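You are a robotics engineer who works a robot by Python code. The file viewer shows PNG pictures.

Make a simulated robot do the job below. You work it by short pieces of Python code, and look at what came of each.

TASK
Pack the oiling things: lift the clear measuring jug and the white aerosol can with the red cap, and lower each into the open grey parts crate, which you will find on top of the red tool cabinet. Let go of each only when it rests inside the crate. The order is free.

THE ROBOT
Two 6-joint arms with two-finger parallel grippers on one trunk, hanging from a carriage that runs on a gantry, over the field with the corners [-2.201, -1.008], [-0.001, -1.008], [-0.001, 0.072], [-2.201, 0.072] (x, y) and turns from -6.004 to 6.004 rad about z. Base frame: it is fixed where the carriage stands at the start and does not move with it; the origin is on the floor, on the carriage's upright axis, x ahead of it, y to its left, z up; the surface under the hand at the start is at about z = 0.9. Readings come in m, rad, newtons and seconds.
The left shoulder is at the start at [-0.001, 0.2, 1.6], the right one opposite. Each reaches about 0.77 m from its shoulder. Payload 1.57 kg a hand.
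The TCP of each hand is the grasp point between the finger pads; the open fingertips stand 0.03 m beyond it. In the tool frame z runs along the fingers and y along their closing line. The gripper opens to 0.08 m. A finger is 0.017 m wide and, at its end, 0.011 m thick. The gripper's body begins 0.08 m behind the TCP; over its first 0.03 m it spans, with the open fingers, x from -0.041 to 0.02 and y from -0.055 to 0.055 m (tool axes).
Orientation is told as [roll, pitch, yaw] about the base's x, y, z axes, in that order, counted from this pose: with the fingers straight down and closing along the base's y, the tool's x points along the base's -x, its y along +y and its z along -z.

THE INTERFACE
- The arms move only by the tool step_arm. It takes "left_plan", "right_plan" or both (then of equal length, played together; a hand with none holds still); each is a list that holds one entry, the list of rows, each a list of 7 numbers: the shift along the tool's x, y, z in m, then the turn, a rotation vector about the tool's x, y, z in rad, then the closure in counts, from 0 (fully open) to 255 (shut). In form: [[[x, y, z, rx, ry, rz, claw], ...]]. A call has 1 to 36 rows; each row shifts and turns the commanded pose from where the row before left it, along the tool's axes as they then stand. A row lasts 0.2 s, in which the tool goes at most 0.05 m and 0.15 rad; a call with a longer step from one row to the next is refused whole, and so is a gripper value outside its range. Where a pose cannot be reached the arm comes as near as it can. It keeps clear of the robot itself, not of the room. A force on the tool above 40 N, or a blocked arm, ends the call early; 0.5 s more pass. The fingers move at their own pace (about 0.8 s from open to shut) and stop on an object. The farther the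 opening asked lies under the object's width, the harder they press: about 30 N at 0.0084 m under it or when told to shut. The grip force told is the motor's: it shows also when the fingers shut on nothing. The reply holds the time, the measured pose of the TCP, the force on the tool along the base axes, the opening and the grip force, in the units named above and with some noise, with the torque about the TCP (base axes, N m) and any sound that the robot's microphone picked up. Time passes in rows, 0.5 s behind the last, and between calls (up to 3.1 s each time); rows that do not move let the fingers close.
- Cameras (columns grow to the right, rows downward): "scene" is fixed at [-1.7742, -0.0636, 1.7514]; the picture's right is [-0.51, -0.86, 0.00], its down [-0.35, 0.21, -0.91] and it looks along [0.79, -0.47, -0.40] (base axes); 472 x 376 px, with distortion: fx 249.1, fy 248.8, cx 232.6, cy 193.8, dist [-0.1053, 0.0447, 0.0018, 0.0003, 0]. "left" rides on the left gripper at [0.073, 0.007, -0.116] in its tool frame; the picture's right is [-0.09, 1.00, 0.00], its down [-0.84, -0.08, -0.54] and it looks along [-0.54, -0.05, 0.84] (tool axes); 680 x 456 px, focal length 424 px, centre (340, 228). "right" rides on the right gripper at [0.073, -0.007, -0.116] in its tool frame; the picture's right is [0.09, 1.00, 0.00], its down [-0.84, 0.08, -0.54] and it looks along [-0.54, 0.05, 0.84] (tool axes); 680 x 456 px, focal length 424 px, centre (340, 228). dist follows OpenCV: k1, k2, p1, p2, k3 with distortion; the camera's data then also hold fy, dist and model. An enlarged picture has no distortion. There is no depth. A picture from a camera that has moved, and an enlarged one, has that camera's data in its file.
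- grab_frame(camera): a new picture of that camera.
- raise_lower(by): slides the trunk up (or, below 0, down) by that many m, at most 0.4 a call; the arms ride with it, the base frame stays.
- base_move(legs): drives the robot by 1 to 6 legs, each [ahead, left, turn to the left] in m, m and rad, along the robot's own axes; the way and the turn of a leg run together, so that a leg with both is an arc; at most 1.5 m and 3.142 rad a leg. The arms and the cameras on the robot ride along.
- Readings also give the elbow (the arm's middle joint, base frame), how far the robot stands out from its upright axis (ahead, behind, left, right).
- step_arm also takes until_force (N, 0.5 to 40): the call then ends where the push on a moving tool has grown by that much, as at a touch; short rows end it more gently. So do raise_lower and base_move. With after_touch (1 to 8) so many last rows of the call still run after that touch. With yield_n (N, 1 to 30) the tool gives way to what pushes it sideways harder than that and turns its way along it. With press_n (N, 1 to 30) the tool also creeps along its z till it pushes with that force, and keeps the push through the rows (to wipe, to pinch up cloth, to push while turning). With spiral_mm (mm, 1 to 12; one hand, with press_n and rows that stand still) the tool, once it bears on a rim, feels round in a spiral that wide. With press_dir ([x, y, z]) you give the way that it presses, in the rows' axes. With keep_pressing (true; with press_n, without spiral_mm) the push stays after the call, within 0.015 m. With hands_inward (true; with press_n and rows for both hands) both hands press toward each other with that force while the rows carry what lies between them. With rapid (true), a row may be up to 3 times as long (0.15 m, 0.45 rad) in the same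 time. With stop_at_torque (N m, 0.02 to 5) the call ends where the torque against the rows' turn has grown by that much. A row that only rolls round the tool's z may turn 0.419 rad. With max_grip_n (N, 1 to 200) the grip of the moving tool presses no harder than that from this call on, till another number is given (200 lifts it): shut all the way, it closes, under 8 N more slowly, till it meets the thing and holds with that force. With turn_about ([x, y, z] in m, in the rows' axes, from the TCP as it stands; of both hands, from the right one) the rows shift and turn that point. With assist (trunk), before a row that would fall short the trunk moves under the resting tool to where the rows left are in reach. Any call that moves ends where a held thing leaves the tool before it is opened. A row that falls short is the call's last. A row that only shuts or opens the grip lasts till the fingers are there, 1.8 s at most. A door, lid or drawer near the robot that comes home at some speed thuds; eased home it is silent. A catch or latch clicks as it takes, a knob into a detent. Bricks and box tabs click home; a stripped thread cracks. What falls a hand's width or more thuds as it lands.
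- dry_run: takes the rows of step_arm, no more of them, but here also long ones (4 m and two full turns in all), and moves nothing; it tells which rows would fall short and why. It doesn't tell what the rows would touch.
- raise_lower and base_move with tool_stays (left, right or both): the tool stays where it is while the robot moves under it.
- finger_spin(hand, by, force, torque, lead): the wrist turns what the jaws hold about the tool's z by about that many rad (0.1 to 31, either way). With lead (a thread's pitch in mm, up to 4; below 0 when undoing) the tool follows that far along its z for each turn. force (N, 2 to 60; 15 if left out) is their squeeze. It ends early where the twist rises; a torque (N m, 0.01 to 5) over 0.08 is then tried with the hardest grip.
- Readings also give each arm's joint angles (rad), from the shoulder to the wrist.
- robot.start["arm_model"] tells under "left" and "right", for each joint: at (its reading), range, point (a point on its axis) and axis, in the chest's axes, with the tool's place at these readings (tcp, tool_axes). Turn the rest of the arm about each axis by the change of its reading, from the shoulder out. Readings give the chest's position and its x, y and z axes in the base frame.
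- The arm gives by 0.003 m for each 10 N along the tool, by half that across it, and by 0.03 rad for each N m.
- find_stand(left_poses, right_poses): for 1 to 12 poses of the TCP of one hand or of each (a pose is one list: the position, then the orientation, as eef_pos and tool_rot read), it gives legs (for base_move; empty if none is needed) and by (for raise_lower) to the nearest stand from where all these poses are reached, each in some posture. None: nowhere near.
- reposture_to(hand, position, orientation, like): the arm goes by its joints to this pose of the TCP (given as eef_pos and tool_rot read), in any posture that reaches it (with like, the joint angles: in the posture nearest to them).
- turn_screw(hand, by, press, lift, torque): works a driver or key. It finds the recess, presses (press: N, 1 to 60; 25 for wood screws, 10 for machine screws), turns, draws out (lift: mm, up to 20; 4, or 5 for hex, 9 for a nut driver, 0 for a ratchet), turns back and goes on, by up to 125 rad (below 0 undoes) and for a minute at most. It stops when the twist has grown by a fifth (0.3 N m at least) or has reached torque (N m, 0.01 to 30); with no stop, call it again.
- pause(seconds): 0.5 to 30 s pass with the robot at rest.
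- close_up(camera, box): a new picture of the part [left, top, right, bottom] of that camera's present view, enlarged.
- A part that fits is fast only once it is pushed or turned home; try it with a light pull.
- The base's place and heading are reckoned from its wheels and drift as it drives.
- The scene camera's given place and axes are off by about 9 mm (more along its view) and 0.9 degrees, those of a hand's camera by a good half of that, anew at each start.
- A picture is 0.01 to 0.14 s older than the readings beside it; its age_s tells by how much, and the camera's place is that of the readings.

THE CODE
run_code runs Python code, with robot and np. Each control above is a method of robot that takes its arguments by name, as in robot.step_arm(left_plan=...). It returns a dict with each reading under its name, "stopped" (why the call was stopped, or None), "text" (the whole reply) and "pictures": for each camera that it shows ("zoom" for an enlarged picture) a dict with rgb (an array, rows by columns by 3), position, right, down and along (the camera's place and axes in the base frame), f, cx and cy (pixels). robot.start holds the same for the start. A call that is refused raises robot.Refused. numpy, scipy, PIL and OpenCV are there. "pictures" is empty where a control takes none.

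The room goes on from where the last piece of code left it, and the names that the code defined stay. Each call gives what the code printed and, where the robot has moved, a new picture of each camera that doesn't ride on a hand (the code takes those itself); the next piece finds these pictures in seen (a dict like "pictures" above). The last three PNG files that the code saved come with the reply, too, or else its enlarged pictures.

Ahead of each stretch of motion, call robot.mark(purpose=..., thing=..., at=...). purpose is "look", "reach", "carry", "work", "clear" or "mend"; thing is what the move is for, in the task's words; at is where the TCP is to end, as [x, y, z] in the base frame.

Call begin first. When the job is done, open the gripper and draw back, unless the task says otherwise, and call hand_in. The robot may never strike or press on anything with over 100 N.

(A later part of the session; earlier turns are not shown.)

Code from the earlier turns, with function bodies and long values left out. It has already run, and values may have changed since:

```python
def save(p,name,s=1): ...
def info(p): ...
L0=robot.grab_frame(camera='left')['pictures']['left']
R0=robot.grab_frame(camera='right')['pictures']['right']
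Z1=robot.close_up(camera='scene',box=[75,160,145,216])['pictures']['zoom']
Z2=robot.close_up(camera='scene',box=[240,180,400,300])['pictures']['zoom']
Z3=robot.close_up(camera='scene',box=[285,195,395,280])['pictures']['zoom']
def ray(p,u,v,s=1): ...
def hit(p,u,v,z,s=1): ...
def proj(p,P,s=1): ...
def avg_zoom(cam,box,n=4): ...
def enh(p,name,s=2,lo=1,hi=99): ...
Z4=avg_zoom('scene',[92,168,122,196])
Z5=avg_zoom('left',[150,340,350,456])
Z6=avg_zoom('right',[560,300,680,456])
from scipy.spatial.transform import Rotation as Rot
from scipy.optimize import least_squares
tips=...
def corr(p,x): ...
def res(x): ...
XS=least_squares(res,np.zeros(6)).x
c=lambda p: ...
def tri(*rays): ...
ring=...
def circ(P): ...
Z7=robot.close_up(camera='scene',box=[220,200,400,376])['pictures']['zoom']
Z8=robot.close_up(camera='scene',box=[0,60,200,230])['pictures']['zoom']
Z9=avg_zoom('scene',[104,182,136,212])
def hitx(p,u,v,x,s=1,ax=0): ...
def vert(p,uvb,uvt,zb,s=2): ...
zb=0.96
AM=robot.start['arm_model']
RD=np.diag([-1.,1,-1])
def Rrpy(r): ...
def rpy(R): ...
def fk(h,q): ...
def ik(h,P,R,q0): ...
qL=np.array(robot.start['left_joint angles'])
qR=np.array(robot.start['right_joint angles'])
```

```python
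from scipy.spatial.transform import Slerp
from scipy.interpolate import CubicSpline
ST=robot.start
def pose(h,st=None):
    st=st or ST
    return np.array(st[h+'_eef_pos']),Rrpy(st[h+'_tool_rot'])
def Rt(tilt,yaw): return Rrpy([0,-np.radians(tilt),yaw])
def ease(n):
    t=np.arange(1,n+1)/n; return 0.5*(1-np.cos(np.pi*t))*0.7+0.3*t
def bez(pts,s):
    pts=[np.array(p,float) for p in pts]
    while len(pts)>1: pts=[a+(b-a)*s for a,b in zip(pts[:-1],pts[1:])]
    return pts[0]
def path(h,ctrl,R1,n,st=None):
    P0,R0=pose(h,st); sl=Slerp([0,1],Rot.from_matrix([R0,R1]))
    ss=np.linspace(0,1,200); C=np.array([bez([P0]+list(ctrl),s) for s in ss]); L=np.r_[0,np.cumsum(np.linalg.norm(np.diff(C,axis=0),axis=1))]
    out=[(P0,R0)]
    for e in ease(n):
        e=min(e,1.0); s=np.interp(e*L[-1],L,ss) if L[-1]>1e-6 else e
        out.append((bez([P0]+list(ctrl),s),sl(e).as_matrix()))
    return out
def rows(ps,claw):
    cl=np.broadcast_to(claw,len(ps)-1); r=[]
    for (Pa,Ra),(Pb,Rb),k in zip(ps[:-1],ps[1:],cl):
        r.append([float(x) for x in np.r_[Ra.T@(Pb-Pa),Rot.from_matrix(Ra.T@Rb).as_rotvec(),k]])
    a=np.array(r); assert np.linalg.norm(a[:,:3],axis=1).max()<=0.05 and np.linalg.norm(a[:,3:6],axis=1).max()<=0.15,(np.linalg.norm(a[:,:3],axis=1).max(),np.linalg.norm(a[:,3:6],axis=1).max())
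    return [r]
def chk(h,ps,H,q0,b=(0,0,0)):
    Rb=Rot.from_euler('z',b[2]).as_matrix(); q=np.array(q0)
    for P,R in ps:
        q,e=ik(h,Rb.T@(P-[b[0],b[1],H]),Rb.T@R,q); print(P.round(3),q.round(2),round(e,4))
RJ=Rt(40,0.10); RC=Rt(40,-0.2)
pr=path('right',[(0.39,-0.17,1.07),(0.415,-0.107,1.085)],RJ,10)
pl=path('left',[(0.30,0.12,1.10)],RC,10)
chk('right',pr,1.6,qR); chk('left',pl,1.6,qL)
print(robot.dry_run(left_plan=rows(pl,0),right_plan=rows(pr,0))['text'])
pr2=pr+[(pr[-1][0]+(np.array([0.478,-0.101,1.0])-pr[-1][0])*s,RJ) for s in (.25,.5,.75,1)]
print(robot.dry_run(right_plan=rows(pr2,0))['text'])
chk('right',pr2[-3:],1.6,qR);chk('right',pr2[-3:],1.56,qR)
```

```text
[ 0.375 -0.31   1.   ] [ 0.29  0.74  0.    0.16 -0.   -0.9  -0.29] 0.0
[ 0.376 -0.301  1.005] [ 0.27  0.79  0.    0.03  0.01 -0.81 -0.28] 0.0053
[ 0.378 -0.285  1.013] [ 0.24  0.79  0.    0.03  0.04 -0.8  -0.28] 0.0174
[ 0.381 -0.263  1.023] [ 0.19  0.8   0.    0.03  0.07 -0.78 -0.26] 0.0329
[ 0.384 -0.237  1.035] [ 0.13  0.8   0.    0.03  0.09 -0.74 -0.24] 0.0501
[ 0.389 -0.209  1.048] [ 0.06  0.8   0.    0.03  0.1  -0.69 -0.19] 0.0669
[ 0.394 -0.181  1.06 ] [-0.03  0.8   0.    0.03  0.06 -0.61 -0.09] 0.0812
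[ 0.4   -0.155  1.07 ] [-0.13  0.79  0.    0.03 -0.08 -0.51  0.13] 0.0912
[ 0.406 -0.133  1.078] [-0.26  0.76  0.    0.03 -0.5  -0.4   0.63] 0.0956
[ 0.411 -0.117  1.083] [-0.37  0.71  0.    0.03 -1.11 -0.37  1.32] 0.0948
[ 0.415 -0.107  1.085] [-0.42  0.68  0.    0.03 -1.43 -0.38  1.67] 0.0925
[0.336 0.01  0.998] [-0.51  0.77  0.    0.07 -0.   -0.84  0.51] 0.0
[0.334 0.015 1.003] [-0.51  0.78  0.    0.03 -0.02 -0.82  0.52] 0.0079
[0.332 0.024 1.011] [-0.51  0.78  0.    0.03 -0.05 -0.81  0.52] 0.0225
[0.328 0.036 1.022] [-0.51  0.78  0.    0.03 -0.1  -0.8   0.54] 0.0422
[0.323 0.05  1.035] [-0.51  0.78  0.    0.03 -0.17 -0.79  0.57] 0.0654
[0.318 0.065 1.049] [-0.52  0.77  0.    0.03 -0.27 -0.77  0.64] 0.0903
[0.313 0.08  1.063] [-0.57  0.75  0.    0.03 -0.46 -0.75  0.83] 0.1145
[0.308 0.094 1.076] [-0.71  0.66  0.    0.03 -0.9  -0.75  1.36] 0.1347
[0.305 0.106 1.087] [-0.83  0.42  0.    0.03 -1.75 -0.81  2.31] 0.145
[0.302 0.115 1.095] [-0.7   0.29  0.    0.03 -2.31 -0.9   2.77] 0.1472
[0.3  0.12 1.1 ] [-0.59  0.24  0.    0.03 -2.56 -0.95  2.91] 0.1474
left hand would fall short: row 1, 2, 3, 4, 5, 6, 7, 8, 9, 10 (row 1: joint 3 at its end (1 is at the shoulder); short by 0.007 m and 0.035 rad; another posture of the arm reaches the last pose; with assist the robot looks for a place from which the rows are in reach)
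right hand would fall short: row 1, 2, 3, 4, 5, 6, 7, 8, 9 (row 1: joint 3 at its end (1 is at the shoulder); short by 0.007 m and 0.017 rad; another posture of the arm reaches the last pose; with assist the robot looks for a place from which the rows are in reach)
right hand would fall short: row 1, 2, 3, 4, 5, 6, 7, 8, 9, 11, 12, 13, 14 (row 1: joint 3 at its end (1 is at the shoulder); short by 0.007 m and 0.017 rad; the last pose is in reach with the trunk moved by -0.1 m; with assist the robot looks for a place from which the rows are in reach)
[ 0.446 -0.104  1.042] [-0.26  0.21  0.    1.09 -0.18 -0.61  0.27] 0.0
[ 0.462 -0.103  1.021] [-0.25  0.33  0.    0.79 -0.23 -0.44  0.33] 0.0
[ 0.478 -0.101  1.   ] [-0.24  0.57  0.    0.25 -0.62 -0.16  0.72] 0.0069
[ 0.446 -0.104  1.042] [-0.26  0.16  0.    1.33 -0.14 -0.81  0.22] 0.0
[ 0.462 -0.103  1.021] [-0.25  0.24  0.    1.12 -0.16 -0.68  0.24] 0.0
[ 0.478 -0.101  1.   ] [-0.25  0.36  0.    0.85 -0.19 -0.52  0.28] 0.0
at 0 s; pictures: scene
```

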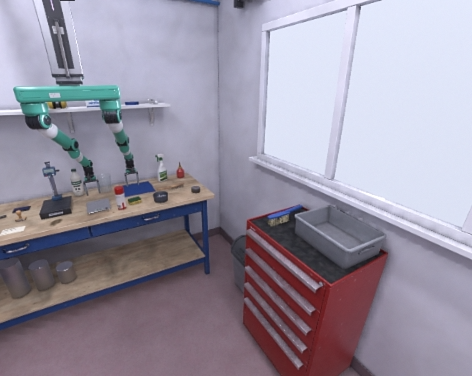

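```python
def jpath(h,q0,P,R,H=1.6013):
    q1,e=ik(h,np.array(P)-[0,0,H],R,[q0[0],0.1,0,1.3,0,-0.7,0]); print(h,q1.round(3),e)
    for s in np.linspace(0,1,9):
        p,Rq,pts=fk(h,q0+(q1-q0)*s); p=p+[0,0,H]
        print(round(s,2),p.round(3),'tip',(p+Rq@[0,0,0.03]).round(3),'cam',(p+Rq@[0.085,0,-0.108]).round(3),'elbow',(pts[3]+[0,0,H]).round(3))
    return q1
qL1=jpath('left',qL,(0.30,0.12,1.10),RC)
qR1=jpath('right',qR,(0.425,-0.107,1.08),RJ)
```

```text
left [-0.311 -0.338  0.     1.914 -0.092 -0.883  0.144] 3.905748591934955e-10
0.0 [0.337 0.011 1.   ] tip [0.337 0.011 0.97 ] cam [0.253 0.011 1.108] elbow [0.205 0.085 1.407]
0.12 [0.349 0.018 0.985] tip [0.351 0.017 0.955] cam [0.256 0.024 1.086] elbow [0.182 0.104 1.377]
0.25 [0.355 0.028 0.978] tip [0.36  0.026 0.948] cam [0.254 0.039 1.07 ] elbow [0.155 0.123 1.35 ]
0.38 [0.356 0.04  0.978] tip [0.364 0.038 0.949] cam [0.248 0.055 1.061] elbow [0.124 0.142 1.329]
0.5 [0.353 0.055 0.986] tip [0.363 0.051 0.958] cam [0.238 0.073 1.059] elbow [0.089 0.161 1.313]
0.62 [0.345 0.07  1.003] tip [0.357 0.067 0.975] cam [0.225 0.092 1.065] elbow [0.053 0.178 1.302]
0.75 [0.333 0.087 1.027] tip [0.348 0.083 1.001] cam [0.208 0.11  1.079] elbow [0.014 0.194 1.297]
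0.88 [0.318 0.103 1.06 ] tip [0.335 0.099 1.035] cam [0.189 0.129 1.1  ] elbow [-0.026  0.209  1.298]
1.0 [0.3  0.12 1.1 ] tip [0.319 0.116 1.077] cam [0.168 0.147 1.128] elbow [-0.066  0.221  1.305]
right [-0.271  0.087  0.     1.412 -0.151 -0.814  0.236] 7.528955350248762e-08
0.0 [ 0.376 -0.309  1.002] tip [ 0.376 -0.309  0.972] cam [ 0.291 -0.309  1.11 ] elbow [ 0.217 -0.263  1.397]
0.12 [ 0.396 -0.289  0.998] tip [ 0.398 -0.29   0.968] cam [ 0.303 -0.287  1.099] elbow [ 0.204 -0.244  1.38 ]
0.25 [ 0.413 -0.267  0.998] tip [ 0.417 -0.268  0.968] cam [ 0.311 -0.264  1.09 ] elbow [ 0.189 -0.227  1.364]
0.38 [ 0.425 -0.242  1.002] tip [ 0.433 -0.244  0.973] cam [ 0.316 -0.239  1.085] elbow [ 0.171 -0.212  1.349]
0.5 [ 0.434 -0.215  1.01 ] tip [ 0.444 -0.217  0.982] cam [ 0.318 -0.215  1.083] elbow [ 0.15  -0.2    1.336]
0.62 [ 0.438 -0.188  1.022] tip [ 0.451 -0.189  0.994] cam [ 0.316 -0.19   1.084] elbow [ 0.129 -0.191  1.325]
0.75 [ 0.438 -0.16   1.037] tip [ 0.453 -0.161  1.011] cam [ 0.311 -0.166  1.089] elbow [ 0.105 -0.185  1.316]
0.88 [ 0.434 -0.133  1.057] tip [ 0.451 -0.133  1.032] cam [ 0.303 -0.142  1.097] elbow [ 0.082 -0.183  1.308]
1.0 [ 0.425 -0.107  1.08 ] tip [ 0.444 -0.105  1.057] cam [ 0.291 -0.12   1.108] elbow [ 0.057 -0.184  1.303]
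at 0 s; pictures: none, as the robot has not moved
```

```python
PL1=[0.30,0.12,1.10]; PR1=[0.408,-0.108,1.07]
qR1=jpath('right',qR,PR1,RJ)
robot.mark(purpose='reach',thing='white aerosol can with the red cap',at=PL1)
ST=robot.reposture_to(hand='left',position=PL1,orientation=[float(x) for x in rpy(RC)],like=[float(x) for x in qL1]); print(ST['text'])
if ST['stopped'] is None:
    robot.mark(purpose='reach',thing='clear measuring jug',at=PR1)
    ST=robot.reposture_to(hand='right',position=PR1,orientation=[float(x) for x in rpy(RJ)],like=[float(x) for x in qR1]); print(ST['text'])
R1=robot.grab_frame(camera='right')['pictures']['right']; save(R1,'r1.png',1.5)
L1=robot.grab_frame(camera='left')['pictures']['left']; save(L1,'l1.png',1.5)
```

```text
right [-0.284  0.037  0.     1.43  -0.168 -0.785  0.261] 1.261549316483457e-07
0.0 [ 0.376 -0.309  1.002] tip [ 0.376 -0.309  0.972] cam [ 0.291 -0.309  1.11 ] elbow [ 0.217 -0.263  1.397]
0.12 [ 0.394 -0.289  0.996] tip [ 0.396 -0.29   0.966] cam [ 0.301 -0.286  1.097] elbow [ 0.203 -0.243  1.378]
0.25 [ 0.408 -0.265  0.994] tip [ 0.413 -0.267  0.964] cam [ 0.307 -0.262  1.087] elbow [ 0.186 -0.226  1.361]
0.38 [ 0.419 -0.24   0.996] tip [ 0.426 -0.242  0.967] cam [ 0.31  -0.237  1.08 ] elbow [ 0.166 -0.211  1.346]
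0.5 [ 0.425 -0.214  1.003] tip [ 0.435 -0.216  0.975] cam [ 0.309 -0.213  1.076] elbow [ 0.144 -0.2    1.333]
0.62 [ 0.427 -0.187  1.014] tip [ 0.44  -0.188  0.986] cam [ 0.305 -0.188  1.076] elbow [ 0.12  -0.191  1.321]
0.75 [ 0.425 -0.159  1.028] tip [ 0.44  -0.16   1.002] cam [ 0.298 -0.164  1.08 ] elbow [ 0.095 -0.186  1.312]
0.88 [ 0.419 -0.133  1.047] tip [ 0.436 -0.133  1.023] cam [ 0.287 -0.142  1.087] elbow [ 0.069 -0.185  1.305]
1.0 [ 0.408 -0.108  1.07 ] tip [ 0.427 -0.106  1.047] cam [ 0.274 -0.121  1.098] elbow [ 0.043 -0.187  1.3  ]
clock: 3.2
left_eef_pos: [0.2998, 0.1201, 1.0999]
left_tool_rot: [0.002, -0.696, -0.201]
left_wrist_force: [0.1, -0.2, -0.5]
left_moment: [-0.01, -0.03, -0.02]
left_grip_width: 0.08
left_grip_force: 0.0
left_joint angles: [-0.309, -0.335, 0.0, 1.92, -0.093, -0.894, 0.141]
left_elbow: [-0.0671, 0.218, 1.3036]
right_eef_pos: [0.375, -0.3102, 1.0003]
right_tool_rot: [0.0, 0.001, 0.0]
right_wrist_force: [0.1, 0.0, -0.1]
right_moment: [0.01, -0.02, 0.0]
right_grip_width: 0.0801
right_grip_force: 0.0
right_joint angles: [0.284, 0.728, 0.0, 0.183, 0.0, -0.909, -0.284]
right_elbow: [0.2145, -0.2645, 1.3948]
trunk travel left (down, up): [-0.6, 0.036]
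robot x, y, heading: [0.0007, -0.0006, -0.001]
stands out: [0.423, 0.124, 0.279, 0.364]
chest position: [-0.0012, -0.0001, 1.6013]
chest axes: [[1.0, 0.0, 0.0], [0.0, 1.0, 0.0], [0.0, 0.0, 1.0]]
clock: 5.6
left_eef_pos: [0.3, 0.12, 1.0998]
left_tool_rot: [0.002, -0.696, -0.201]
left_wrist_force: [0.9, -0.4, 0.1]
left_moment: [0.01, 0.02, 0.0]
left_grip_width: 0.08
left_grip_force: 0.0
left_joint angles: [-0.309, -0.335, 0.0, 1.92, -0.091, -0.895, 0.14]
left_elbow: [-0.0671, 0.218, 1.3036]
right_eef_pos: [0.4083, -0.1072, 1.0716]
right_tool_rot: [-0.006, -0.694, 0.099]
right_wrist_force: [0.1, -0.5, 0.4]
right_moment: [0.0, -0.03, -0.02]
right_grip_width: 0.0801
right_grip_force: 0.1
right_joint angles: [-0.286, 0.04, 0.0, 1.435, -0.173, -0.798, 0.264]
right_elbow: [0.0446, -0.1873, 1.2971]
trunk travel left (down, up): [-0.6, 0.036]
robot x, y, heading: [0.0007, -0.0006, -0.001]
stands out: [0.439, 0.124, 0.279, 0.278]
chest position: [-0.0012, -0.0001, 1.6008]
chest axes: [[1.0, 0.0, 0.0], [0.0, 1.0, 0.0], [0.0, 0.0, 1.0]]
at 6 s; pictures: scene, r1.png, l1.png
```

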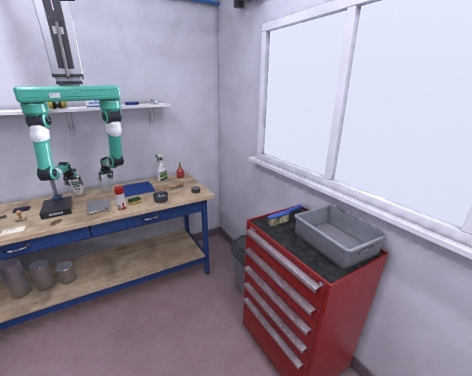

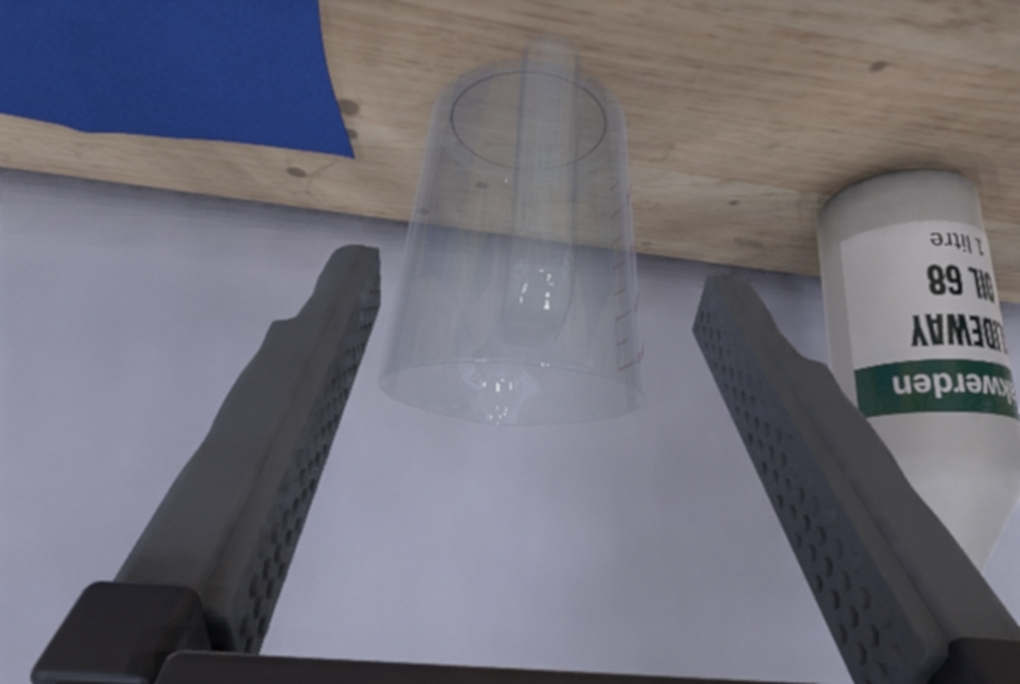

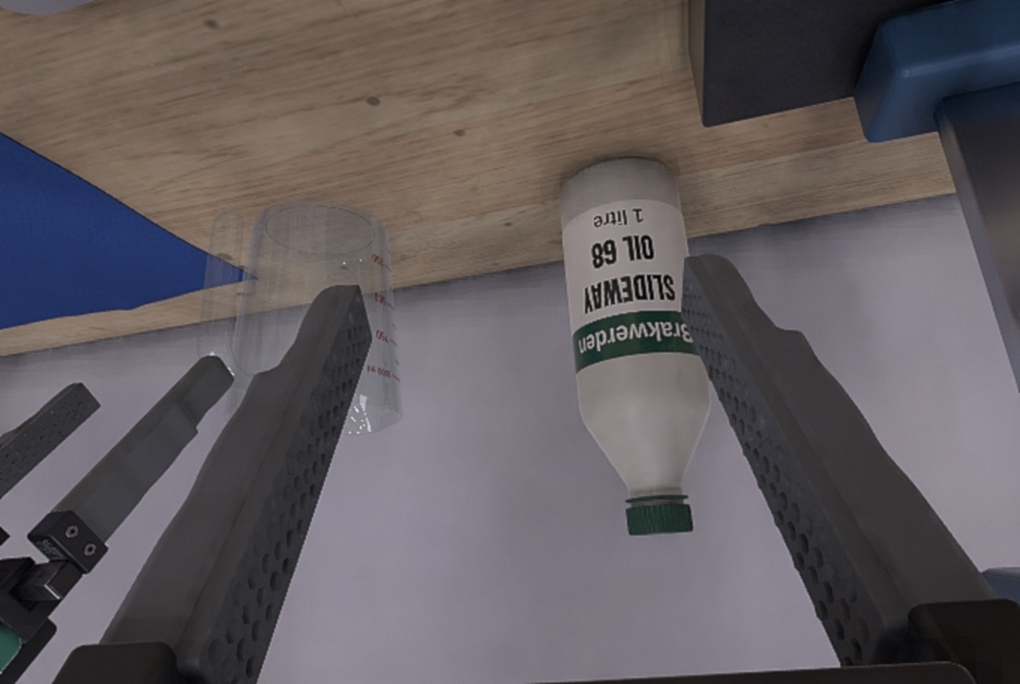

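```python
ZA=avg_zoom('left',[100,120,290,300],3); enh(ZA,'za.png',1.5,10,99.5)
ZB=avg_zoom('right',[240,10,450,300],3); enh(ZB,'zb.png',1.5,5,99.5)
print(info(ZA),info(ZB))
```

```text
{'position': array([0.1735, 0.1528, 1.1413]), 'right': array([0.2683, 0.9614, 0.0606]), 'down': array([ 0.2732, -0.1362,  0.9523]), 'along': array([ 0.9237, -0.239 , -0.2991]), 'f': 1074.5, 'cx': 707.3, 'cy': 273.6, 'age_s': 0.116} {'position': array([ 0.2789, -0.1274,  1.113 ]), 'right': array([-0.1683,  0.9839, -0.0615]), 'down': array([0.286 , 0.1085, 0.952 ]), 'along': array([ 0.9433,  0.1427, -0.2997]), 'f': 666.9, 'cx': 332.1, 'cy': 342.8, 'age_s': 0.122}
at 6 s; pictures: za.png, zb.png
```

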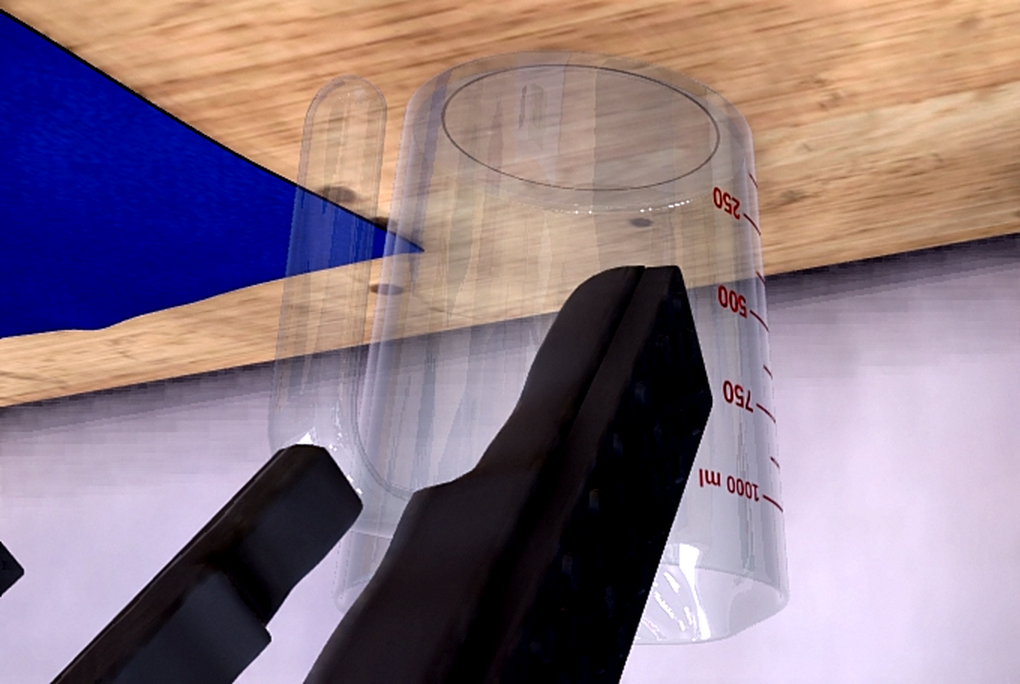

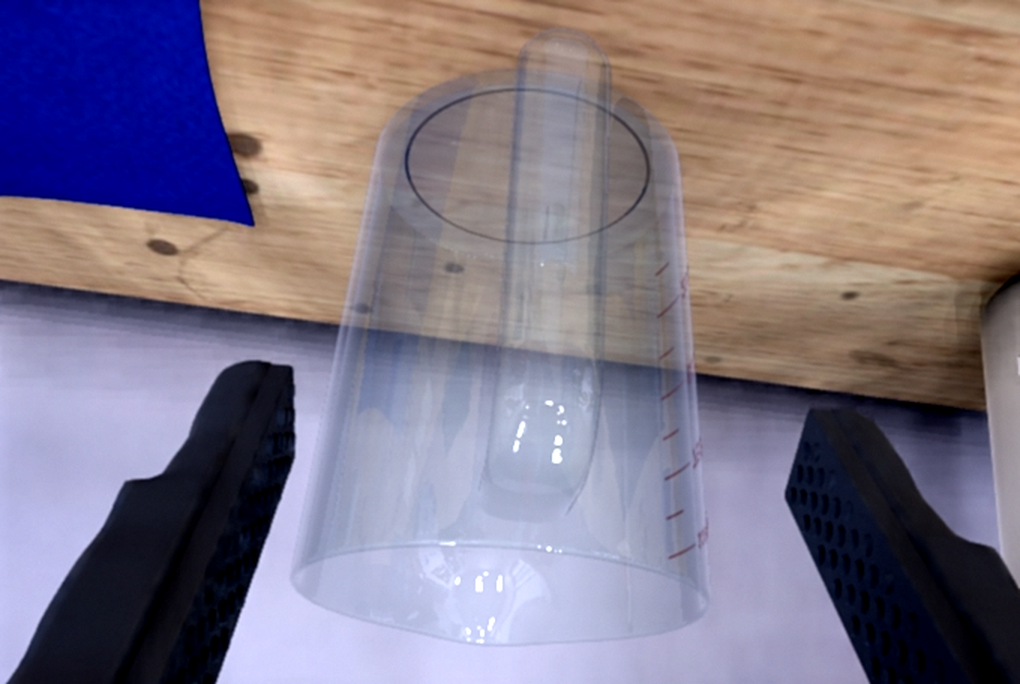

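```python
print('tip',tri(ray(ZA,346,82,1.5),ray(ZB,563,36,1.5)))
print('cloth corner',tri(ray(ZA,423,250,1.5),ray(ZB,254,226,1.5)))
print('knot',tri(ray(ZA,641,222,1.5),ray(ZB,454,267,1.5)),tri(ray(ZA,386,289,1.5),ray(ZB,162,246,1.5)))
print('spout',tri(ray(ZA,690,643,1.5),ray(ZB,490,645,1.5)))
for z in (0.9,0.903):
  print(circ([hit(ZA,*uv,z,1.5) for uv in [(443,117),(480,77),(560,65),(660,83),(719,137),(680,180),(600,190),(500,170)]]),circ([hit(ZB,*uv,z,1.5) for uv in [(406,160),(440,108),(520,89),(610,113),(649,170),(610,226),(535,243),(450,221)]]))
# bar as intersection of planes
def plane(p,a,b,s):
    o,d1=ray(p,*a,s);_,d2=ray(p,*b,s);n=np.cross(d1,d2);n/=np.linalg.norm(n);return n,n@o
nA,dA=plane(ZA,(344,125),(314,400),1.5); nB,dB=plane(ZB,(564,85),(549,370),1.5)
for z in (0.94,0.97,0.99,1.0):
    print(z,np.linalg.solve([nA[:2],nB[:2]],[dA-nA[2]*z,dB-nB[2]*z]))
print([hitx(ZB,*uv,0.478,1.5) for uv in [(499,370),(599,375),(516,90),(611,90)]])
print([hitx(ZA,*uv,-0.1,1.5,1) for uv in [(355,400),(372,470),(410,495)]],hitx(ZB,530,520,0.51,1.5))
print(circ([hit(ZB,*uv,1.042,1.5) for uv in [(293,578),(350,549),(450,541),(560,549),(670,574),(709,603),(660,631),(350,617)]]))
```

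```text
tip (array([ 0.4604, -0.0922,  0.941 ]), [0.0009, 0.0009])
cloth corner (array([ 0.5976, -0.1728,  0.9162]), [0.0007, 0.0007])
knot (array([ 0.6114, -0.1001,  0.913 ]), [0.001, 0.001]) (array([ 0.6255, -0.2087,  0.9136]), [0.0011, 0.0011])
spout (array([ 0.6065, -0.0779,  1.0558]), [0.0011, 0.0011])
(array([ 0.5732, -0.0975]), np.float64(0.04126220670910413), np.float64(0.0005831943899807349)) (array([ 0.5657, -0.0817]), np.float64(0.04125541801326793), np.float64(0.0003264367389528661))
(array([ 0.5682, -0.0944]), np.float64(0.0407492078689597), np.float64(0.0005759437344898744)) (array([ 0.5616, -0.0824]), np.float64(0.04067435578773404), np.float64(0.0003218390384042305))
0.94 [ 0.461  -0.0912]
0.97 [ 0.4602 -0.0914]
0.99 [ 0.4596 -0.0916]
1.0 [ 0.4594 -0.0917]
[array([ 0.478 , -0.0992,  1.0165]), array([ 0.478 , -0.0765,  1.0145]), array([ 0.478 , -0.0997,  0.9417]), array([ 0.478 , -0.076 ,  0.9368])]
[array([ 0.4819, -0.1   ,  1.014 ]), array([ 0.4896, -0.1   ,  1.0294]), array([ 0.504 , -0.1   ,  1.0322])] [ 0.51   -0.0845  1.0401]
(array([ 0.5944, -0.0781]), np.float64(0.06776224284232196), np.float64(0.0010204063217469934))
at 6 s; pictures: none, as the robot has not moved
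```

```python
ST1=ST
ST0=robot.start
def hcorr(p,h,st,x):
    P,R=pose(h,st); q=dict(p); Rw=Rot.from_rotvec(R@x[:3]).as_matrix()
    for k in('right','down','along'): q[k]=Rw@np.array(p[k])
    q['position']=np.array(p['position'])+R@x[3:6]; return q
V={'ZA':(ZA,'left',ST1,1.5),'L1':(L1,'left',ST1,1.5),'Z5':(Z5,'left',ST0,1.5),'L0':(L0,'left',ST0,1),
   'ZB':(ZB,'right',ST1,1.5),'R1':(R1,'right',ST1,1.5),'Z6':(Z6,'right',ST0,1.5),'R0':(R0,'right',ST0,1),
   'Z4':(Z4,'scene',None,2),'Z1':(Z1,'scene',None,2),'Z9':(Z9,'scene',None,2)}
def cam(n,x):
    p,h,st,s=V[n]
    if h=='scene': return corr(p,x[12:18]),s
    return hcorr(p,h,st,x[0:6] if h=='left' else x[6:12]),s
marks={'A':{'ZA':(641,222),'ZB':(454,267),'Z5':(462,666),'Z4':(593,480)},
 'B':{'ZA':(386,289),'ZB':(162,246),'Z6':(243,666),'Z4':(835,463)},
 'C':{'ZA':(338,194),'ZB':(243,144),'Z6':(180,349)},
 'D':{'ZA':(380,221),'ZB':(249,187),'Z6':(146,430)},
 'cl':{'ZA':(423,250),'ZB':(254,226),'Z6':(123,512)},
 'E':{'L0':(363,283),'L1':(374,101),'R1':(879,67)},
 'F':{'L0':(417,327),'L1':(460,133)},'G':{'L0':(276,188),'L1':(211,23)}}
rings={'ZA':[(443,117),(480,77),(560,65),(660,83),(719,137),(680,180),(600,190),(500,170)],'ZB':[(406,160),(440,108),(520,89),(610,113),(649,170),(610,226),(535,243),(450,221)],'Z5':ring,'Z4':[(330,622),(360,590),(460,560),(560,560),(592,585),(560,615),(460,643),(370,645)],'Z6':[(800,198),(900,230),(941,305),(918,365)]}
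fing=[('ZB','right',ST1,(1,-1),(293,367)),('ZB','right',ST1,(1,1),(808,410)),('ZB','right',ST1,(-1,1),(785,495)),
      ('L1','left',ST1,(1,-1),(359,286)),('L1','left',ST1,(1,1),(686,258)),('ZA','left',ST1,(1,-1),(680,267)),('ZA','left',ST1,(-1,-1),(712,400))]
def unpack(x): return x[18],x[19:23],x[23:26],x[26:].reshape(-1,2)
def res2(x):
    zt,rg,fg,M=unpack(x); r=[]
    for (k,ob),m in zip(marks.items(),M):
        for n,uv in ob.items():
            p,s=cam(n,x); r+=list((proj(p,[m[0],m[1],zt+(0.001 if k=='cl' else 0)],s)-uv)/(p['f']*s)/0.002)
    for n,us in rings.items():
        p,s=cam(n,x)
        for uv in us: r.append((np.linalg.norm(hit(p,*uv,zt+rg[3],s)[:2]-rg[:2])-rg[2])/(0.004 if n=='Z4' else 0.002))
    for n,h,st,(a,b),uv in fing:
        p,s=cam(n,x);P,R=pose(h,st); r+=list((proj(p,P+R@[a*fg[0],b*fg[1],fg[2]],s)-uv)/(p['f']*s)/0.005)
    p,s=cam('Z1',x)
    for P,uv in tips: r+=list((proj(p,P,2)-uv)/2.5)
    r+=list(x[0:3]/0.006)+list(x[3:6]/0.003)+list(x[6:9]/0.006)+list(x[9:12]/0.003)+list(x[12:15]/0.01)+list(x[15:18]/0.006)
    r+=[(zt-0.9)/0.01,(rg[3]-0.002)/0.002,(fg[0]-0.0075)/0.002,(fg[1]-0.04)/0.001,(fg[2]-0.03)/0.0015]
    return np.array(r)
M0=[hit(V[list(ob)[0]][0],*list(ob.values())[0],0.9,V[list(ob)[0]][3])[:2] for ob in marks.values()]
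x0=np.r_[np.zeros(12),XS,0.9,0.568,-0.092,0.041,0.002,0.0075,0.04,0.03,np.ravel(M0)]
sol=least_squares(res2,x0); X=sol.x
print(X[:26]); print(np.round(sol.fun,1))
a,_=cam('ZA',X);b,_=cam('ZB',X)
print('tip',tri(ray(a,346,82,1.5),ray(b,563,36,1.5)),'spout',tri(ray(a,690,643,1.5),ray(b,490,645,1.5)))
nA,dA=plane(a,(344,125),(314,400),1.5); nB,dB=plane(b,(564,85),(549,370),1.5)
for z in (0.94,0.97,0.99,1.0): print(z,np.linalg.solve([nA[:2],nB[:2]],[dA-nA[2]*z,dB-nB[2]*z]))
print([hitx(cam('Z4',X)[0],*uv,0.47,2) for uv in [(434,335),(483,567)]])
print('can base',circ([hit(cam('Z9',X)[0],*uv,X[18],2) for uv in [(421,680),(450,696),(510,700),(580,688),(630,664),(646,642)]]))
```

```text
[ 0.0382  0.01    0.0178 -0.0034  0.0042  0.0107 -0.0414  0.0546 -0.074
 -0.0043 -0.022  -0.0014 -0.0077 -0.0075  0.0181 -0.0022 -0.0125 -0.0037
  0.9201  0.5292 -0.0893  0.0371 -0.0043  0.0067  0.0397  0.0307]
[ -2.   -1.4   1.2   9.2  -3.6  -4.2  -8.5   4.   12.2  -7.9  29.7  -0.9
 -38.4 -23.6  -7.6   1.7  -6.4   1.4  -5.8   0.1   9.6   8.4  -4.3   0.6
  -7.2  -0.2   9.9   7.7  -3.4  -0.5  -7.6   0.4   9.3   6.7   9.6  10.4
   1.9  10.1  -3.5 -21.3   5.5   1.5  -7.5   2.4   2.2  -4.9  -1.3   8.6
  -1.3  -2.   -1.7  -0.2   1.3   2.2   1.6   0.4   1.1   2.9   2.9   2.2
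   0.1  -3.9  -6.2  -3.7  -1.9  -2.9  -3.3  -2.8  -0.9   0.4   1.2   1.7
   1.7   1.8   1.6  -0.    0.5  -0.1  -0.1   0.3   1.    1.6   1.7   1.3
   3.2   1.8   0.5  -0.7   6.    2.7  -1.3   6.9  -1.5   3.6  -2.5  -2.8
   0.7  -2.9  -2.7  -2.7  -2.6  -4.2   2.3   1.2   1.2   0.7   2.2   0.4
   1.9   0.2   6.4   1.7   3.   -1.1   1.4   3.6  -6.9   9.1 -12.3  -1.4
  -7.3  -0.5  -0.8  -0.7   1.8  -0.4  -2.1  -0.6   2.   -3.1  -0.4  -0.3
   0.4]
tip (array([ 0.4546, -0.1023,  0.9352]), [0.003, 0.003]) spout (array([ 0.581 , -0.0791,  1.0496]), [0.0043, 0.0043])
0.94 [ 0.4566 -0.1008]
0.97 [ 0.4564 -0.1007]
0.99 [ 0.4562 -0.1006]
1.0 [ 0.4562 -0.1006]
[array([ 0.47  , -0.0982,  1.0268]), array([ 0.47  , -0.0978,  0.9462])]
can base (array([ 0.0639, -0.1706]), np.float64(0.03181713766621064), np.float64(0.00044369703735308694))
at 6 s; pictures: none, as the robot has not moved
```

```python
del marks['B']['Z6']; marks['B']['R0']=(423,431); marks['A']['Z6']=(243,668)
sol=least_squares(res2,x0,loss='soft_l1'); X=sol.x
print(X[:26]); print(np.round(sol.fun,1))
a,_=cam('ZA',X);b,_=cam('ZB',X)
print('tip',tri(ray(a,346,82,1.5),ray(b,563,36,1.5)),'spout',tri(ray(a,690,643,1.5),ray(b,490,645,1.5)))
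nA,dA=plane(a,(344,125),(314,400),1.5); nB,dB=plane(b,(564,85),(549,370),1.5)
for z in (0.94,0.97,0.99,1.0): print(z,np.linalg.solve([nA[:2],nB[:2]],[dA-nA[2]*z,dB-nB[2]*z]))
print([hitx(cam('Z4',X)[0],*uv,0.47,2) for uv in [(434,335),(483,567)]])
print('can base',circ([hit(cam('Z9',X)[0],*uv,X[18],2) for uv in [(421,680),(450,696),(510,700),(580,688),(630,664),(646,642)]]))
```

```text
[-0.     -0.0026  0.0003  0.0056 -0.0026  0.0033  0.0058  0.0033 -0.0026
  0.0021 -0.0078  0.001  -0.0103 -0.005   0.0125 -0.0012 -0.0008  0.0003
  0.9027  0.5587 -0.0926  0.0402 -0.0006  0.0079  0.0407  0.0302]
[  0.4   0.6  -1.    2.   -1.2   0.9  -7.5   3.7  61.9 -26.3  -0.4  -0.3
   0.   -0.    0.2  -0.2   0.2   0.4  -0.8  -0.2   0.8  -0.3  -0.3   0.8
   0.6  -0.3   0.1  -1.1  -0.4   0.3   1.3  -0.7   0.5  -0.7  -1.7  -0.2
   2.7  -0.1   0.2   1.   -0.9 -74.1   0.6  -0.1  -0.7   0.7   0.5  -0.5
  -0.4   2.1  -0.3  -0.1  -0.2  -0.3  -0.1   0.8   0.3  -0.4  -0.1   0.3
   0.2   0.2   0.1  -0.1  -0.3  -0.6  -0.4   0.1   0.1  -0.2   0.   -0.
   0.    0.3   0.2   0.3   0.3  -0.3  -0.3  -0.3   0.    0.2   0.3   0.4
   0.2   0.    0.6   0.1  -0.2  -0.3   1.5   0.3   0.1   0.7  -0.2   0.3
  -0.2  -0.3  -0.4  -0.1  -0.4  -0.2  -0.3  -0.2   0.6   0.6  -0.4   0.1
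   0.5  -0.1   0.3  -0.3  -0.   -0.4   0.1   1.9  -0.9   1.1   1.    0.6
  -0.4   0.7  -2.6   0.3  -1.   -0.5   1.3  -0.2  -0.1   0.    0.3  -1.3
   0.2   0.7   0.1]
tip (array([ 0.4658, -0.1003,  0.9314]), [0.0001, 0.0001]) spout (array([ 0.6141, -0.0854,  1.0499]), [0.0001, 0.0001])
0.94 [ 0.4656 -0.0995]
0.97 [ 0.4645 -0.0996]
0.99 [ 0.4638 -0.0996]
1.0 [ 0.4635 -0.0996]
[array([ 0.47  , -0.1008,  1.0251]), array([ 0.47  , -0.1006,  0.9445])]
can base (array([ 0.1006, -0.1734]), np.float64(0.03249709017205022), np.float64(0.00041372775443265433))
at 6 s; pictures: none, as the robot has not moved
```

```python
del marks['A']['Z6']; del marks['A']['Z4']; del marks['G']; x0=x0[:-2]
sol=least_squares(res2,x0,loss='soft_l1'); X=sol.x
print(X[:26]); print(np.round(sol.fun,1))
a,_=cam('ZA',X);b,_=cam('ZB',X)
print('tip',tri(ray(a,346,82,1.5),ray(b,563,36,1.5)),'spout',tri(ray(a,690,643,1.5),ray(b,490,645,1.5)))
nA,dA=plane(a,(344,125),(314,400),1.5); nB,dB=plane(b,(564,85),(549,370),1.5)
for z in (0.94,0.97,0.99,1.0): print(z,np.linalg.solve([nA[:2],nB[:2]],[dA-nA[2]*z,dB-nB[2]*z]))
print([hitx(cam('Z4',X)[0],*uv,0.47,2) for uv in [(434,335),(483,567)]])
print([hitx(a,*uv,-0.099,1.5,1) for uv in [(355,400),(372,470),(410,495)]],hitx(b,530,520,0.505,1.5))
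print('can base',circ([hit(cam('Z9',X)[0],*uv,X[18],2) for uv in [(421,680),(450,696),(510,700),(580,688),(630,664),(646,642)]]))
```

```text
[ 0.0006 -0.0018 -0.0004  0.0053 -0.0027  0.0033  0.0039  0.003  -0.0034
  0.0021 -0.008   0.0007 -0.0101 -0.0054  0.0121 -0.0014 -0.0002 -0.0004
  0.9036  0.558  -0.0923  0.0401 -0.001   0.0079  0.0407  0.0299]
[  0.2   0.    0.5   0.7  -0.8  -0.3  -0.3   0.1  -0.4   0.2   0.   -0.3
   0.5   0.2  -0.8   0.2   0.4  -0.1  -0.    0.5   0.7   0.1  -0.1  -0.8
  -0.1   0.1   1.4  -0.3   0.4  -0.4  -1.1  -0.5   2.9   0.    0.1   1.3
  -0.7 -73.9   0.8  -0.1  -1.    0.9  -0.2   0.   -0.2  -0.3  -0.2   0.7
   0.2  -0.4  -0.    0.3   0.2   0.2   0.1   0.   -0.2  -0.4  -0.4   0.1
   0.1  -0.1   0.1   0.    0.    0.2   0.1   0.1   0.1  -0.4  -0.4  -0.4
   0.1   0.3   0.4   0.5   0.2  -0.    0.2  -0.1  -0.1  -0.1   1.4   0.2
  -0.    0.6  -0.3   0.1  -0.2  -0.3  -0.2  -0.1  -0.4  -0.2  -0.3  -0.2
   0.6   0.7  -0.5   0.2   0.5  -0.    0.2  -0.2   0.1  -0.3  -0.1   1.8
  -0.9   1.1   0.7   0.5  -0.6   0.7  -2.7   0.2  -1.   -0.5   1.2  -0.2
  -0.   -0.1   0.4  -1.5   0.2   0.7  -0.1]
tip (array([ 0.4655, -0.1001,  0.9318]), [0.0001, 0.0001]) spout (array([ 0.6136, -0.0851,  1.0502]), [0.0001, 0.0001])
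0.94 [ 0.4652 -0.0993]
0.97 [ 0.4642 -0.0994]
0.99 [ 0.4636 -0.0994]
1.0 [ 0.4633 -0.0995]
[array([ 0.47  , -0.101 ,  1.0253]), array([ 0.47  , -0.1008,  0.9447])]
[array([ 0.4756, -0.099 ,  1.0105]), array([ 0.4831, -0.099 ,  1.0257]), array([ 0.4974, -0.099 ,  1.0285])] [ 0.505  -0.0938  1.0388]
can base (array([ 0.0988, -0.1733]), np.float64(0.032460564116025596), np.float64(0.0004176582336927594))
at 6 s; pictures: none, as the robot has not moved
```

```python
marks['F']['R1']=marks['E'].pop('R1')
sol=least_squares(res2,x0,loss='soft_l1'); print(np.abs(sol.fun).max(),sol.x[:26])
if np.abs(sol.fun).max()<4: X=sol.x
a,_=cam('ZA',X);b,_=cam('ZB',X)
nA,dA=plane(a,(344,125),(314,400),1.5); nB,dB=plane(b,(564,85),(549,370),1.5)
bar=np.linalg.solve([nA[:2],nB[:2]],[dA-nA[2]*1.0,dB-nB[2]*1.0]); print('bar',bar)
assert np.linalg.norm(bar-[0.4635,-0.0995])<0.005
GJ=np.array([bar[0]+0.002,bar[1],0.998]); RJ=Rt(40,0.08)
robot.mark(purpose='reach',thing='clear measuring jug',at=[float(v) for v in GJ])
ST=robot.raise_lower(by=-0.04); print(ST['right_eef_pos'],ST['chest position'],ST['stopped'])
pr=path('right',[GJ-RJ[:,2]*0.03,GJ],RJ,5)
rr=rows(pr,[20,50,80,100,110])
d=robot.dry_run(right_plan=rr); print(d['text'])
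if 'fall short' not in d['text'] or 'no row' in d['text'].lower():
    ST=robot.step_arm(right_plan=rr); print(ST['text'])
    R2=robot.grab_frame(camera='right')['pictures']['right']; save(R2,'r2.png',1.5)
    L2=robot.close_up(camera='left',box=[0,120,330,400])['pictures']['zoom']; save(L2,'l2.png',1.5)
```

```text
2.350118717823686 [-0.0012 -0.0005 -0.002   0.0053 -0.0031  0.0028  0.0058  0.0034  0.0016
  0.0017 -0.0071  0.0013 -0.0106 -0.0048  0.0122 -0.001   0.      0.0006
  0.9021  0.5597 -0.0924  0.0402 -0.0008  0.0079  0.0407  0.0297]
bar [ 0.4635 -0.0992]
[0.4084, -0.1081, 1.0311] [-0.0006, -0.0001, 1.5625] None
every row is in reach
clock: 8.2
left_eef_pos: [0.2994, 0.1217, 1.0596]
left_tool_rot: [0.002, -0.696, -0.201]
left_wrist_force: [0.1, -0.3, 0.0]
left_moment: [-0.01, 0.02, 0.0]
left_grip_width: 0.08
left_grip_force: 0.0
left_joint angles: [-0.309, -0.333, 0.0, 1.906, -0.094, -0.881, 0.143]
left_elbow: [-0.0665, 0.223, 1.2663]
right_eef_pos: [0.4657, -0.1003, 0.9973]
right_tool_rot: [0.002, -0.703, 0.087]
right_wrist_force: [0.6, -0.1, 1.0]
right_moment: [0.01, 0.02, 0.0]
right_grip_width: 0.0457
right_grip_force: 0.0
right_joint angles: [-0.264, 0.314, 0.0, 0.89, -0.225, -0.52, 0.33]
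right_elbow: [0.1174, -0.1672, 1.2843]
right joints allow a turn about the tool's z of: [2.618, -3.316]
trunk travel left (down, up): [-0.56, 0.076]
robot x, y, heading: [0.0007, -0.0006, -0.001]
stands out: [0.494, 0.123, 0.279, 0.277]
chest position: [-0.0006, -0.0001, 1.5625]
chest axes: [[1.0, 0.0, 0.0], [0.0, 1.0, 0.0], [0.0, 0.0, 1.0]]
at 8 s; pictures: scene, r2.png, l2.png
```

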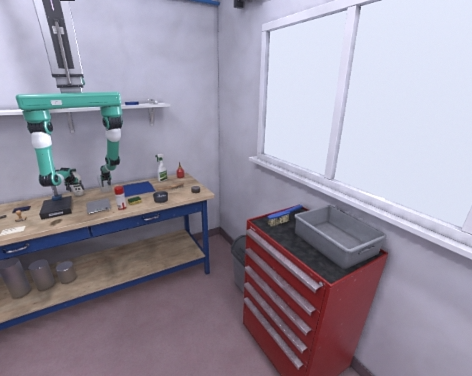

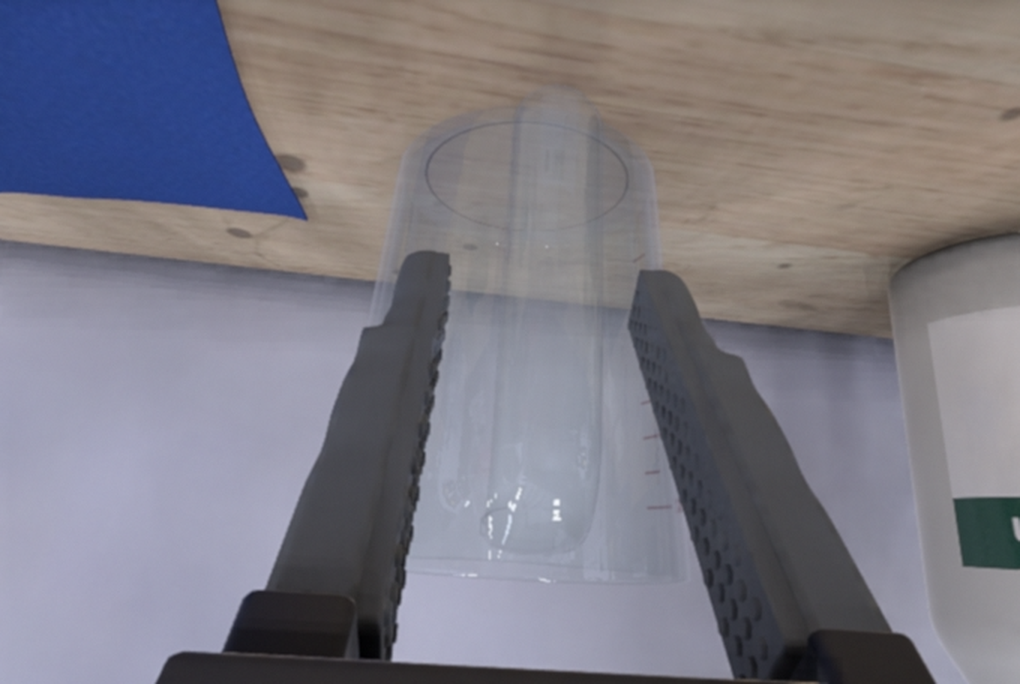

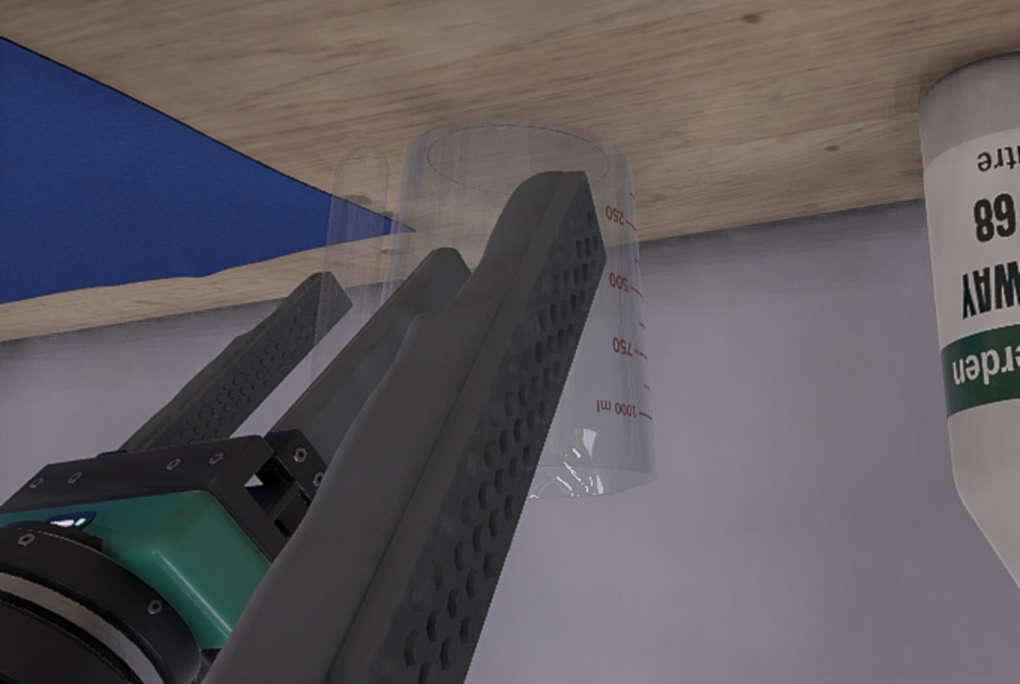

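```python
robot.mark(purpose='reach',thing='clear measuring jug',at=[float(v) for v in GJ])
ST=robot.step_arm(right_plan=[[[0,0.0012,0,0,0,0,180],[0,0,0,0,0,0,255]]]); print(ST['right_grip_width'],ST['right_grip_force'],ST['right_wrist_force'],ST['right_eef_pos'],ST['stopped'])
GJm,RJm=pose('right')
if 0.012<ST['right_grip_width']<0.03:
    T=GJm+[0,0,0.09]
    robot.mark(purpose='carry',thing='clear measuring jug',at=[float(v) for v in T])
    rr=rows(path('right',[T],RJm,6),255)
    d=robot.dry_run(right_plan=rr); print(d['text'])
    if 'every row' in d['text']:
        ST=robot.step_arm(right_plan=rr); print(ST['text'])
R3=robot.grab_frame(camera='right')['pictures']['right']; save(R3,'r3.png',1.5)
L3=robot.grab_frame(camera='left')['pictures']['left']; save(L3,'l3.png',1.5)
```

```text
0.0217 29.9 [-1.4, 0.8, 0.3] [0.4648, -0.0974, 0.9981] None
every row is in reach
clock: 11.1
left_eef_pos: [0.2994, 0.1217, 1.0595]
left_tool_rot: [0.002, -0.696, -0.201]
left_wrist_force: [-0.2, -0.4, -0.3]
left_moment: [0.03, -0.01, -0.02]
left_grip_width: 0.08
left_grip_force: 0.0
left_joint angles: [-0.309, -0.333, 0.0, 1.908, -0.093, -0.881, 0.141]
left_elbow: [-0.0665, 0.223, 1.2663]
right_eef_pos: [0.463, -0.0987, 1.0858]
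right_tool_rot: [0.009, -0.707, 0.077]
right_wrist_force: [0.2, 0.3, -1.0]
right_moment: [-0.03, 0.12, 0.0]
right_grip_width: 0.0217
right_grip_force: 30.2
right_joint angles: [-0.269, 0.208, 0.0, 1.435, -0.145, -0.951, 0.232]
right_elbow: [0.088, -0.1731, 1.2719]
right joints allow a turn about the tool's z of: [2.793, -3.142]
trunk travel left (down, up): [-0.56, 0.076]
robot x, y, heading: [0.0007, -0.0006, -0.001]
stands out: [0.492, 0.123, 0.279, 0.277]
chest position: [-0.0007, -0.0001, 1.5625]
chest axes: [[1.0, 0.0, -0.0001], [0.0, 1.0, 0.0], [0.0001, 0.0, 1.0]]
at 11 s; pictures: scene, r3.png, l3.png
```

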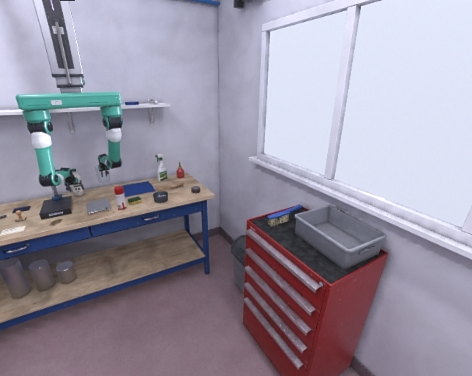

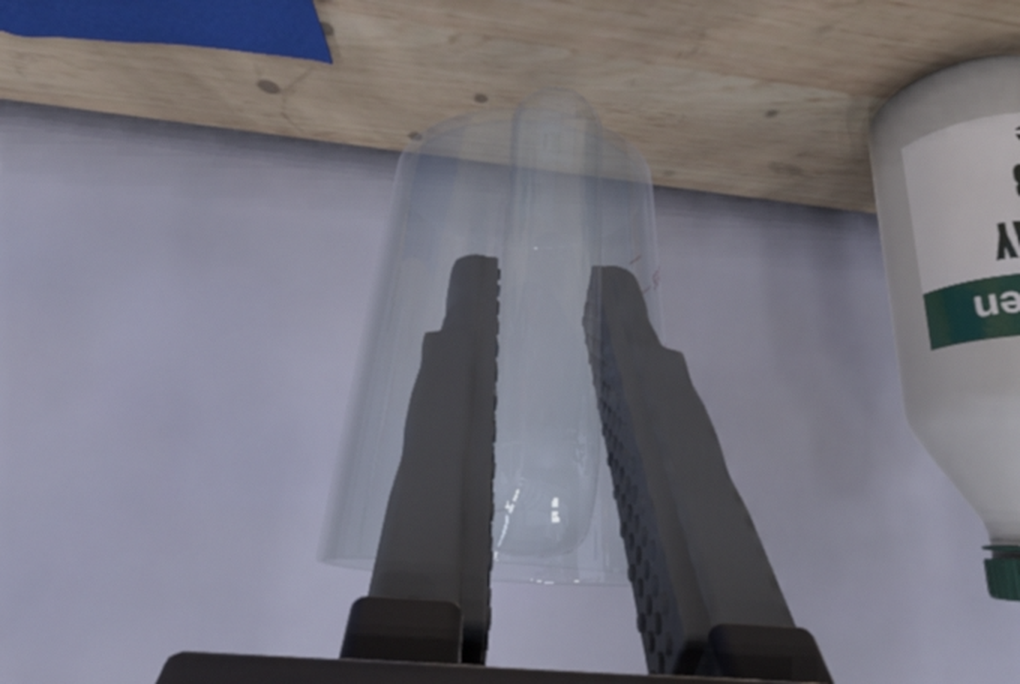

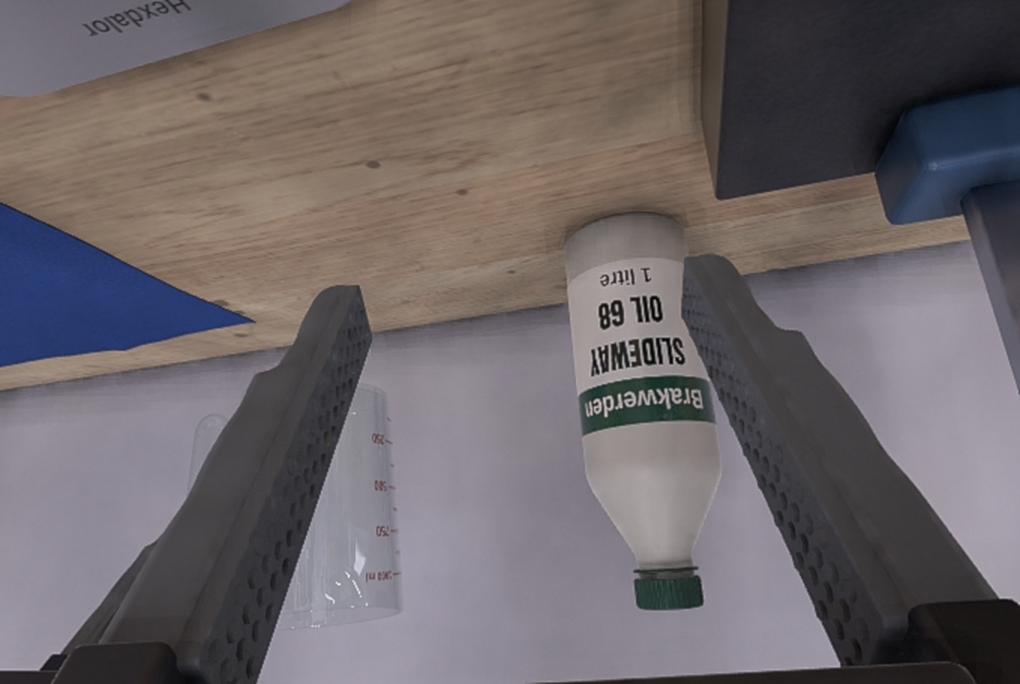

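```python
robot.mark(purpose='carry',thing='clear measuring jug',at=[0.463,-0.099,1.16])
ST=robot.raise_lower(by=0.073); print(ST['left_eef_pos'],ST['right_eef_pos'],ST['chest position'],ST['stopped'])
robot.mark(purpose='reach',thing='white aerosol can with the red cap',at=[0.0,-0.153,1.133])
ST=robot.base_move(legs=[[-0.30,-0.274,0]]); print(ST['text'])
ST4=ST
L4=robot.grab_frame(camera='left')['pictures']['left']; save(L4,'l4.png',1.5)
Z10=robot.close_up(camera='scene',box=[85,150,165,225])['pictures']['zoom']; save(Z10,'z10.png',2)
```

```text
[0.2997, 0.1206, 1.1135] [0.4643, -0.0979, 1.1387] [-0.0015, 0.0001, 1.6125] the held thing left the tool; the commanded pose is now the measured one
clock: 15.4
left_eef_pos: [0.0024, -0.157, 1.1145]
left_tool_rot: [0.003, -0.697, -0.198]
left_wrist_force: [0.9, -0.7, -0.1]
left_moment: [0.03, 0.02, 0.02]
left_grip_width: 0.08
left_grip_force: 0.1
left_joint angles: [-0.309, -0.339, 0.0, 1.944, -0.091, -0.915, 0.138]
left_elbow: [-0.3685, -0.0591, 1.3104]
right_eef_pos: [0.1688, -0.3751, 1.1407]
right_tool_rot: [0.008, -0.712, 0.08]
right_wrist_force: [0.9, -0.1, 0.2]
right_moment: [0.02, 0.03, 0.02]
right_grip_width: 0.0
right_grip_force: 23.5
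right_joint angles: [-0.271, 0.204, 0.0, 1.475, -0.143, -0.979, 0.227]
right_elbow: [-0.2072, -0.4562, 1.3197]
trunk travel left (down, up): [-0.608, 0.028]
robot x, y, heading: [-0.3001, -0.284, 0.004]
stands out: [0.492, 0.125, 0.279, 0.277]
chest position: [-0.2975, -0.2787, 1.6094]
chest axes: [[1.0, 0.0038, 0.0001], [-0.0038, 1.0, 0.0001], [-0.0001, -0.0001, 1.0]]
at 15 s; pictures: scene, l4.png, z10.png
```

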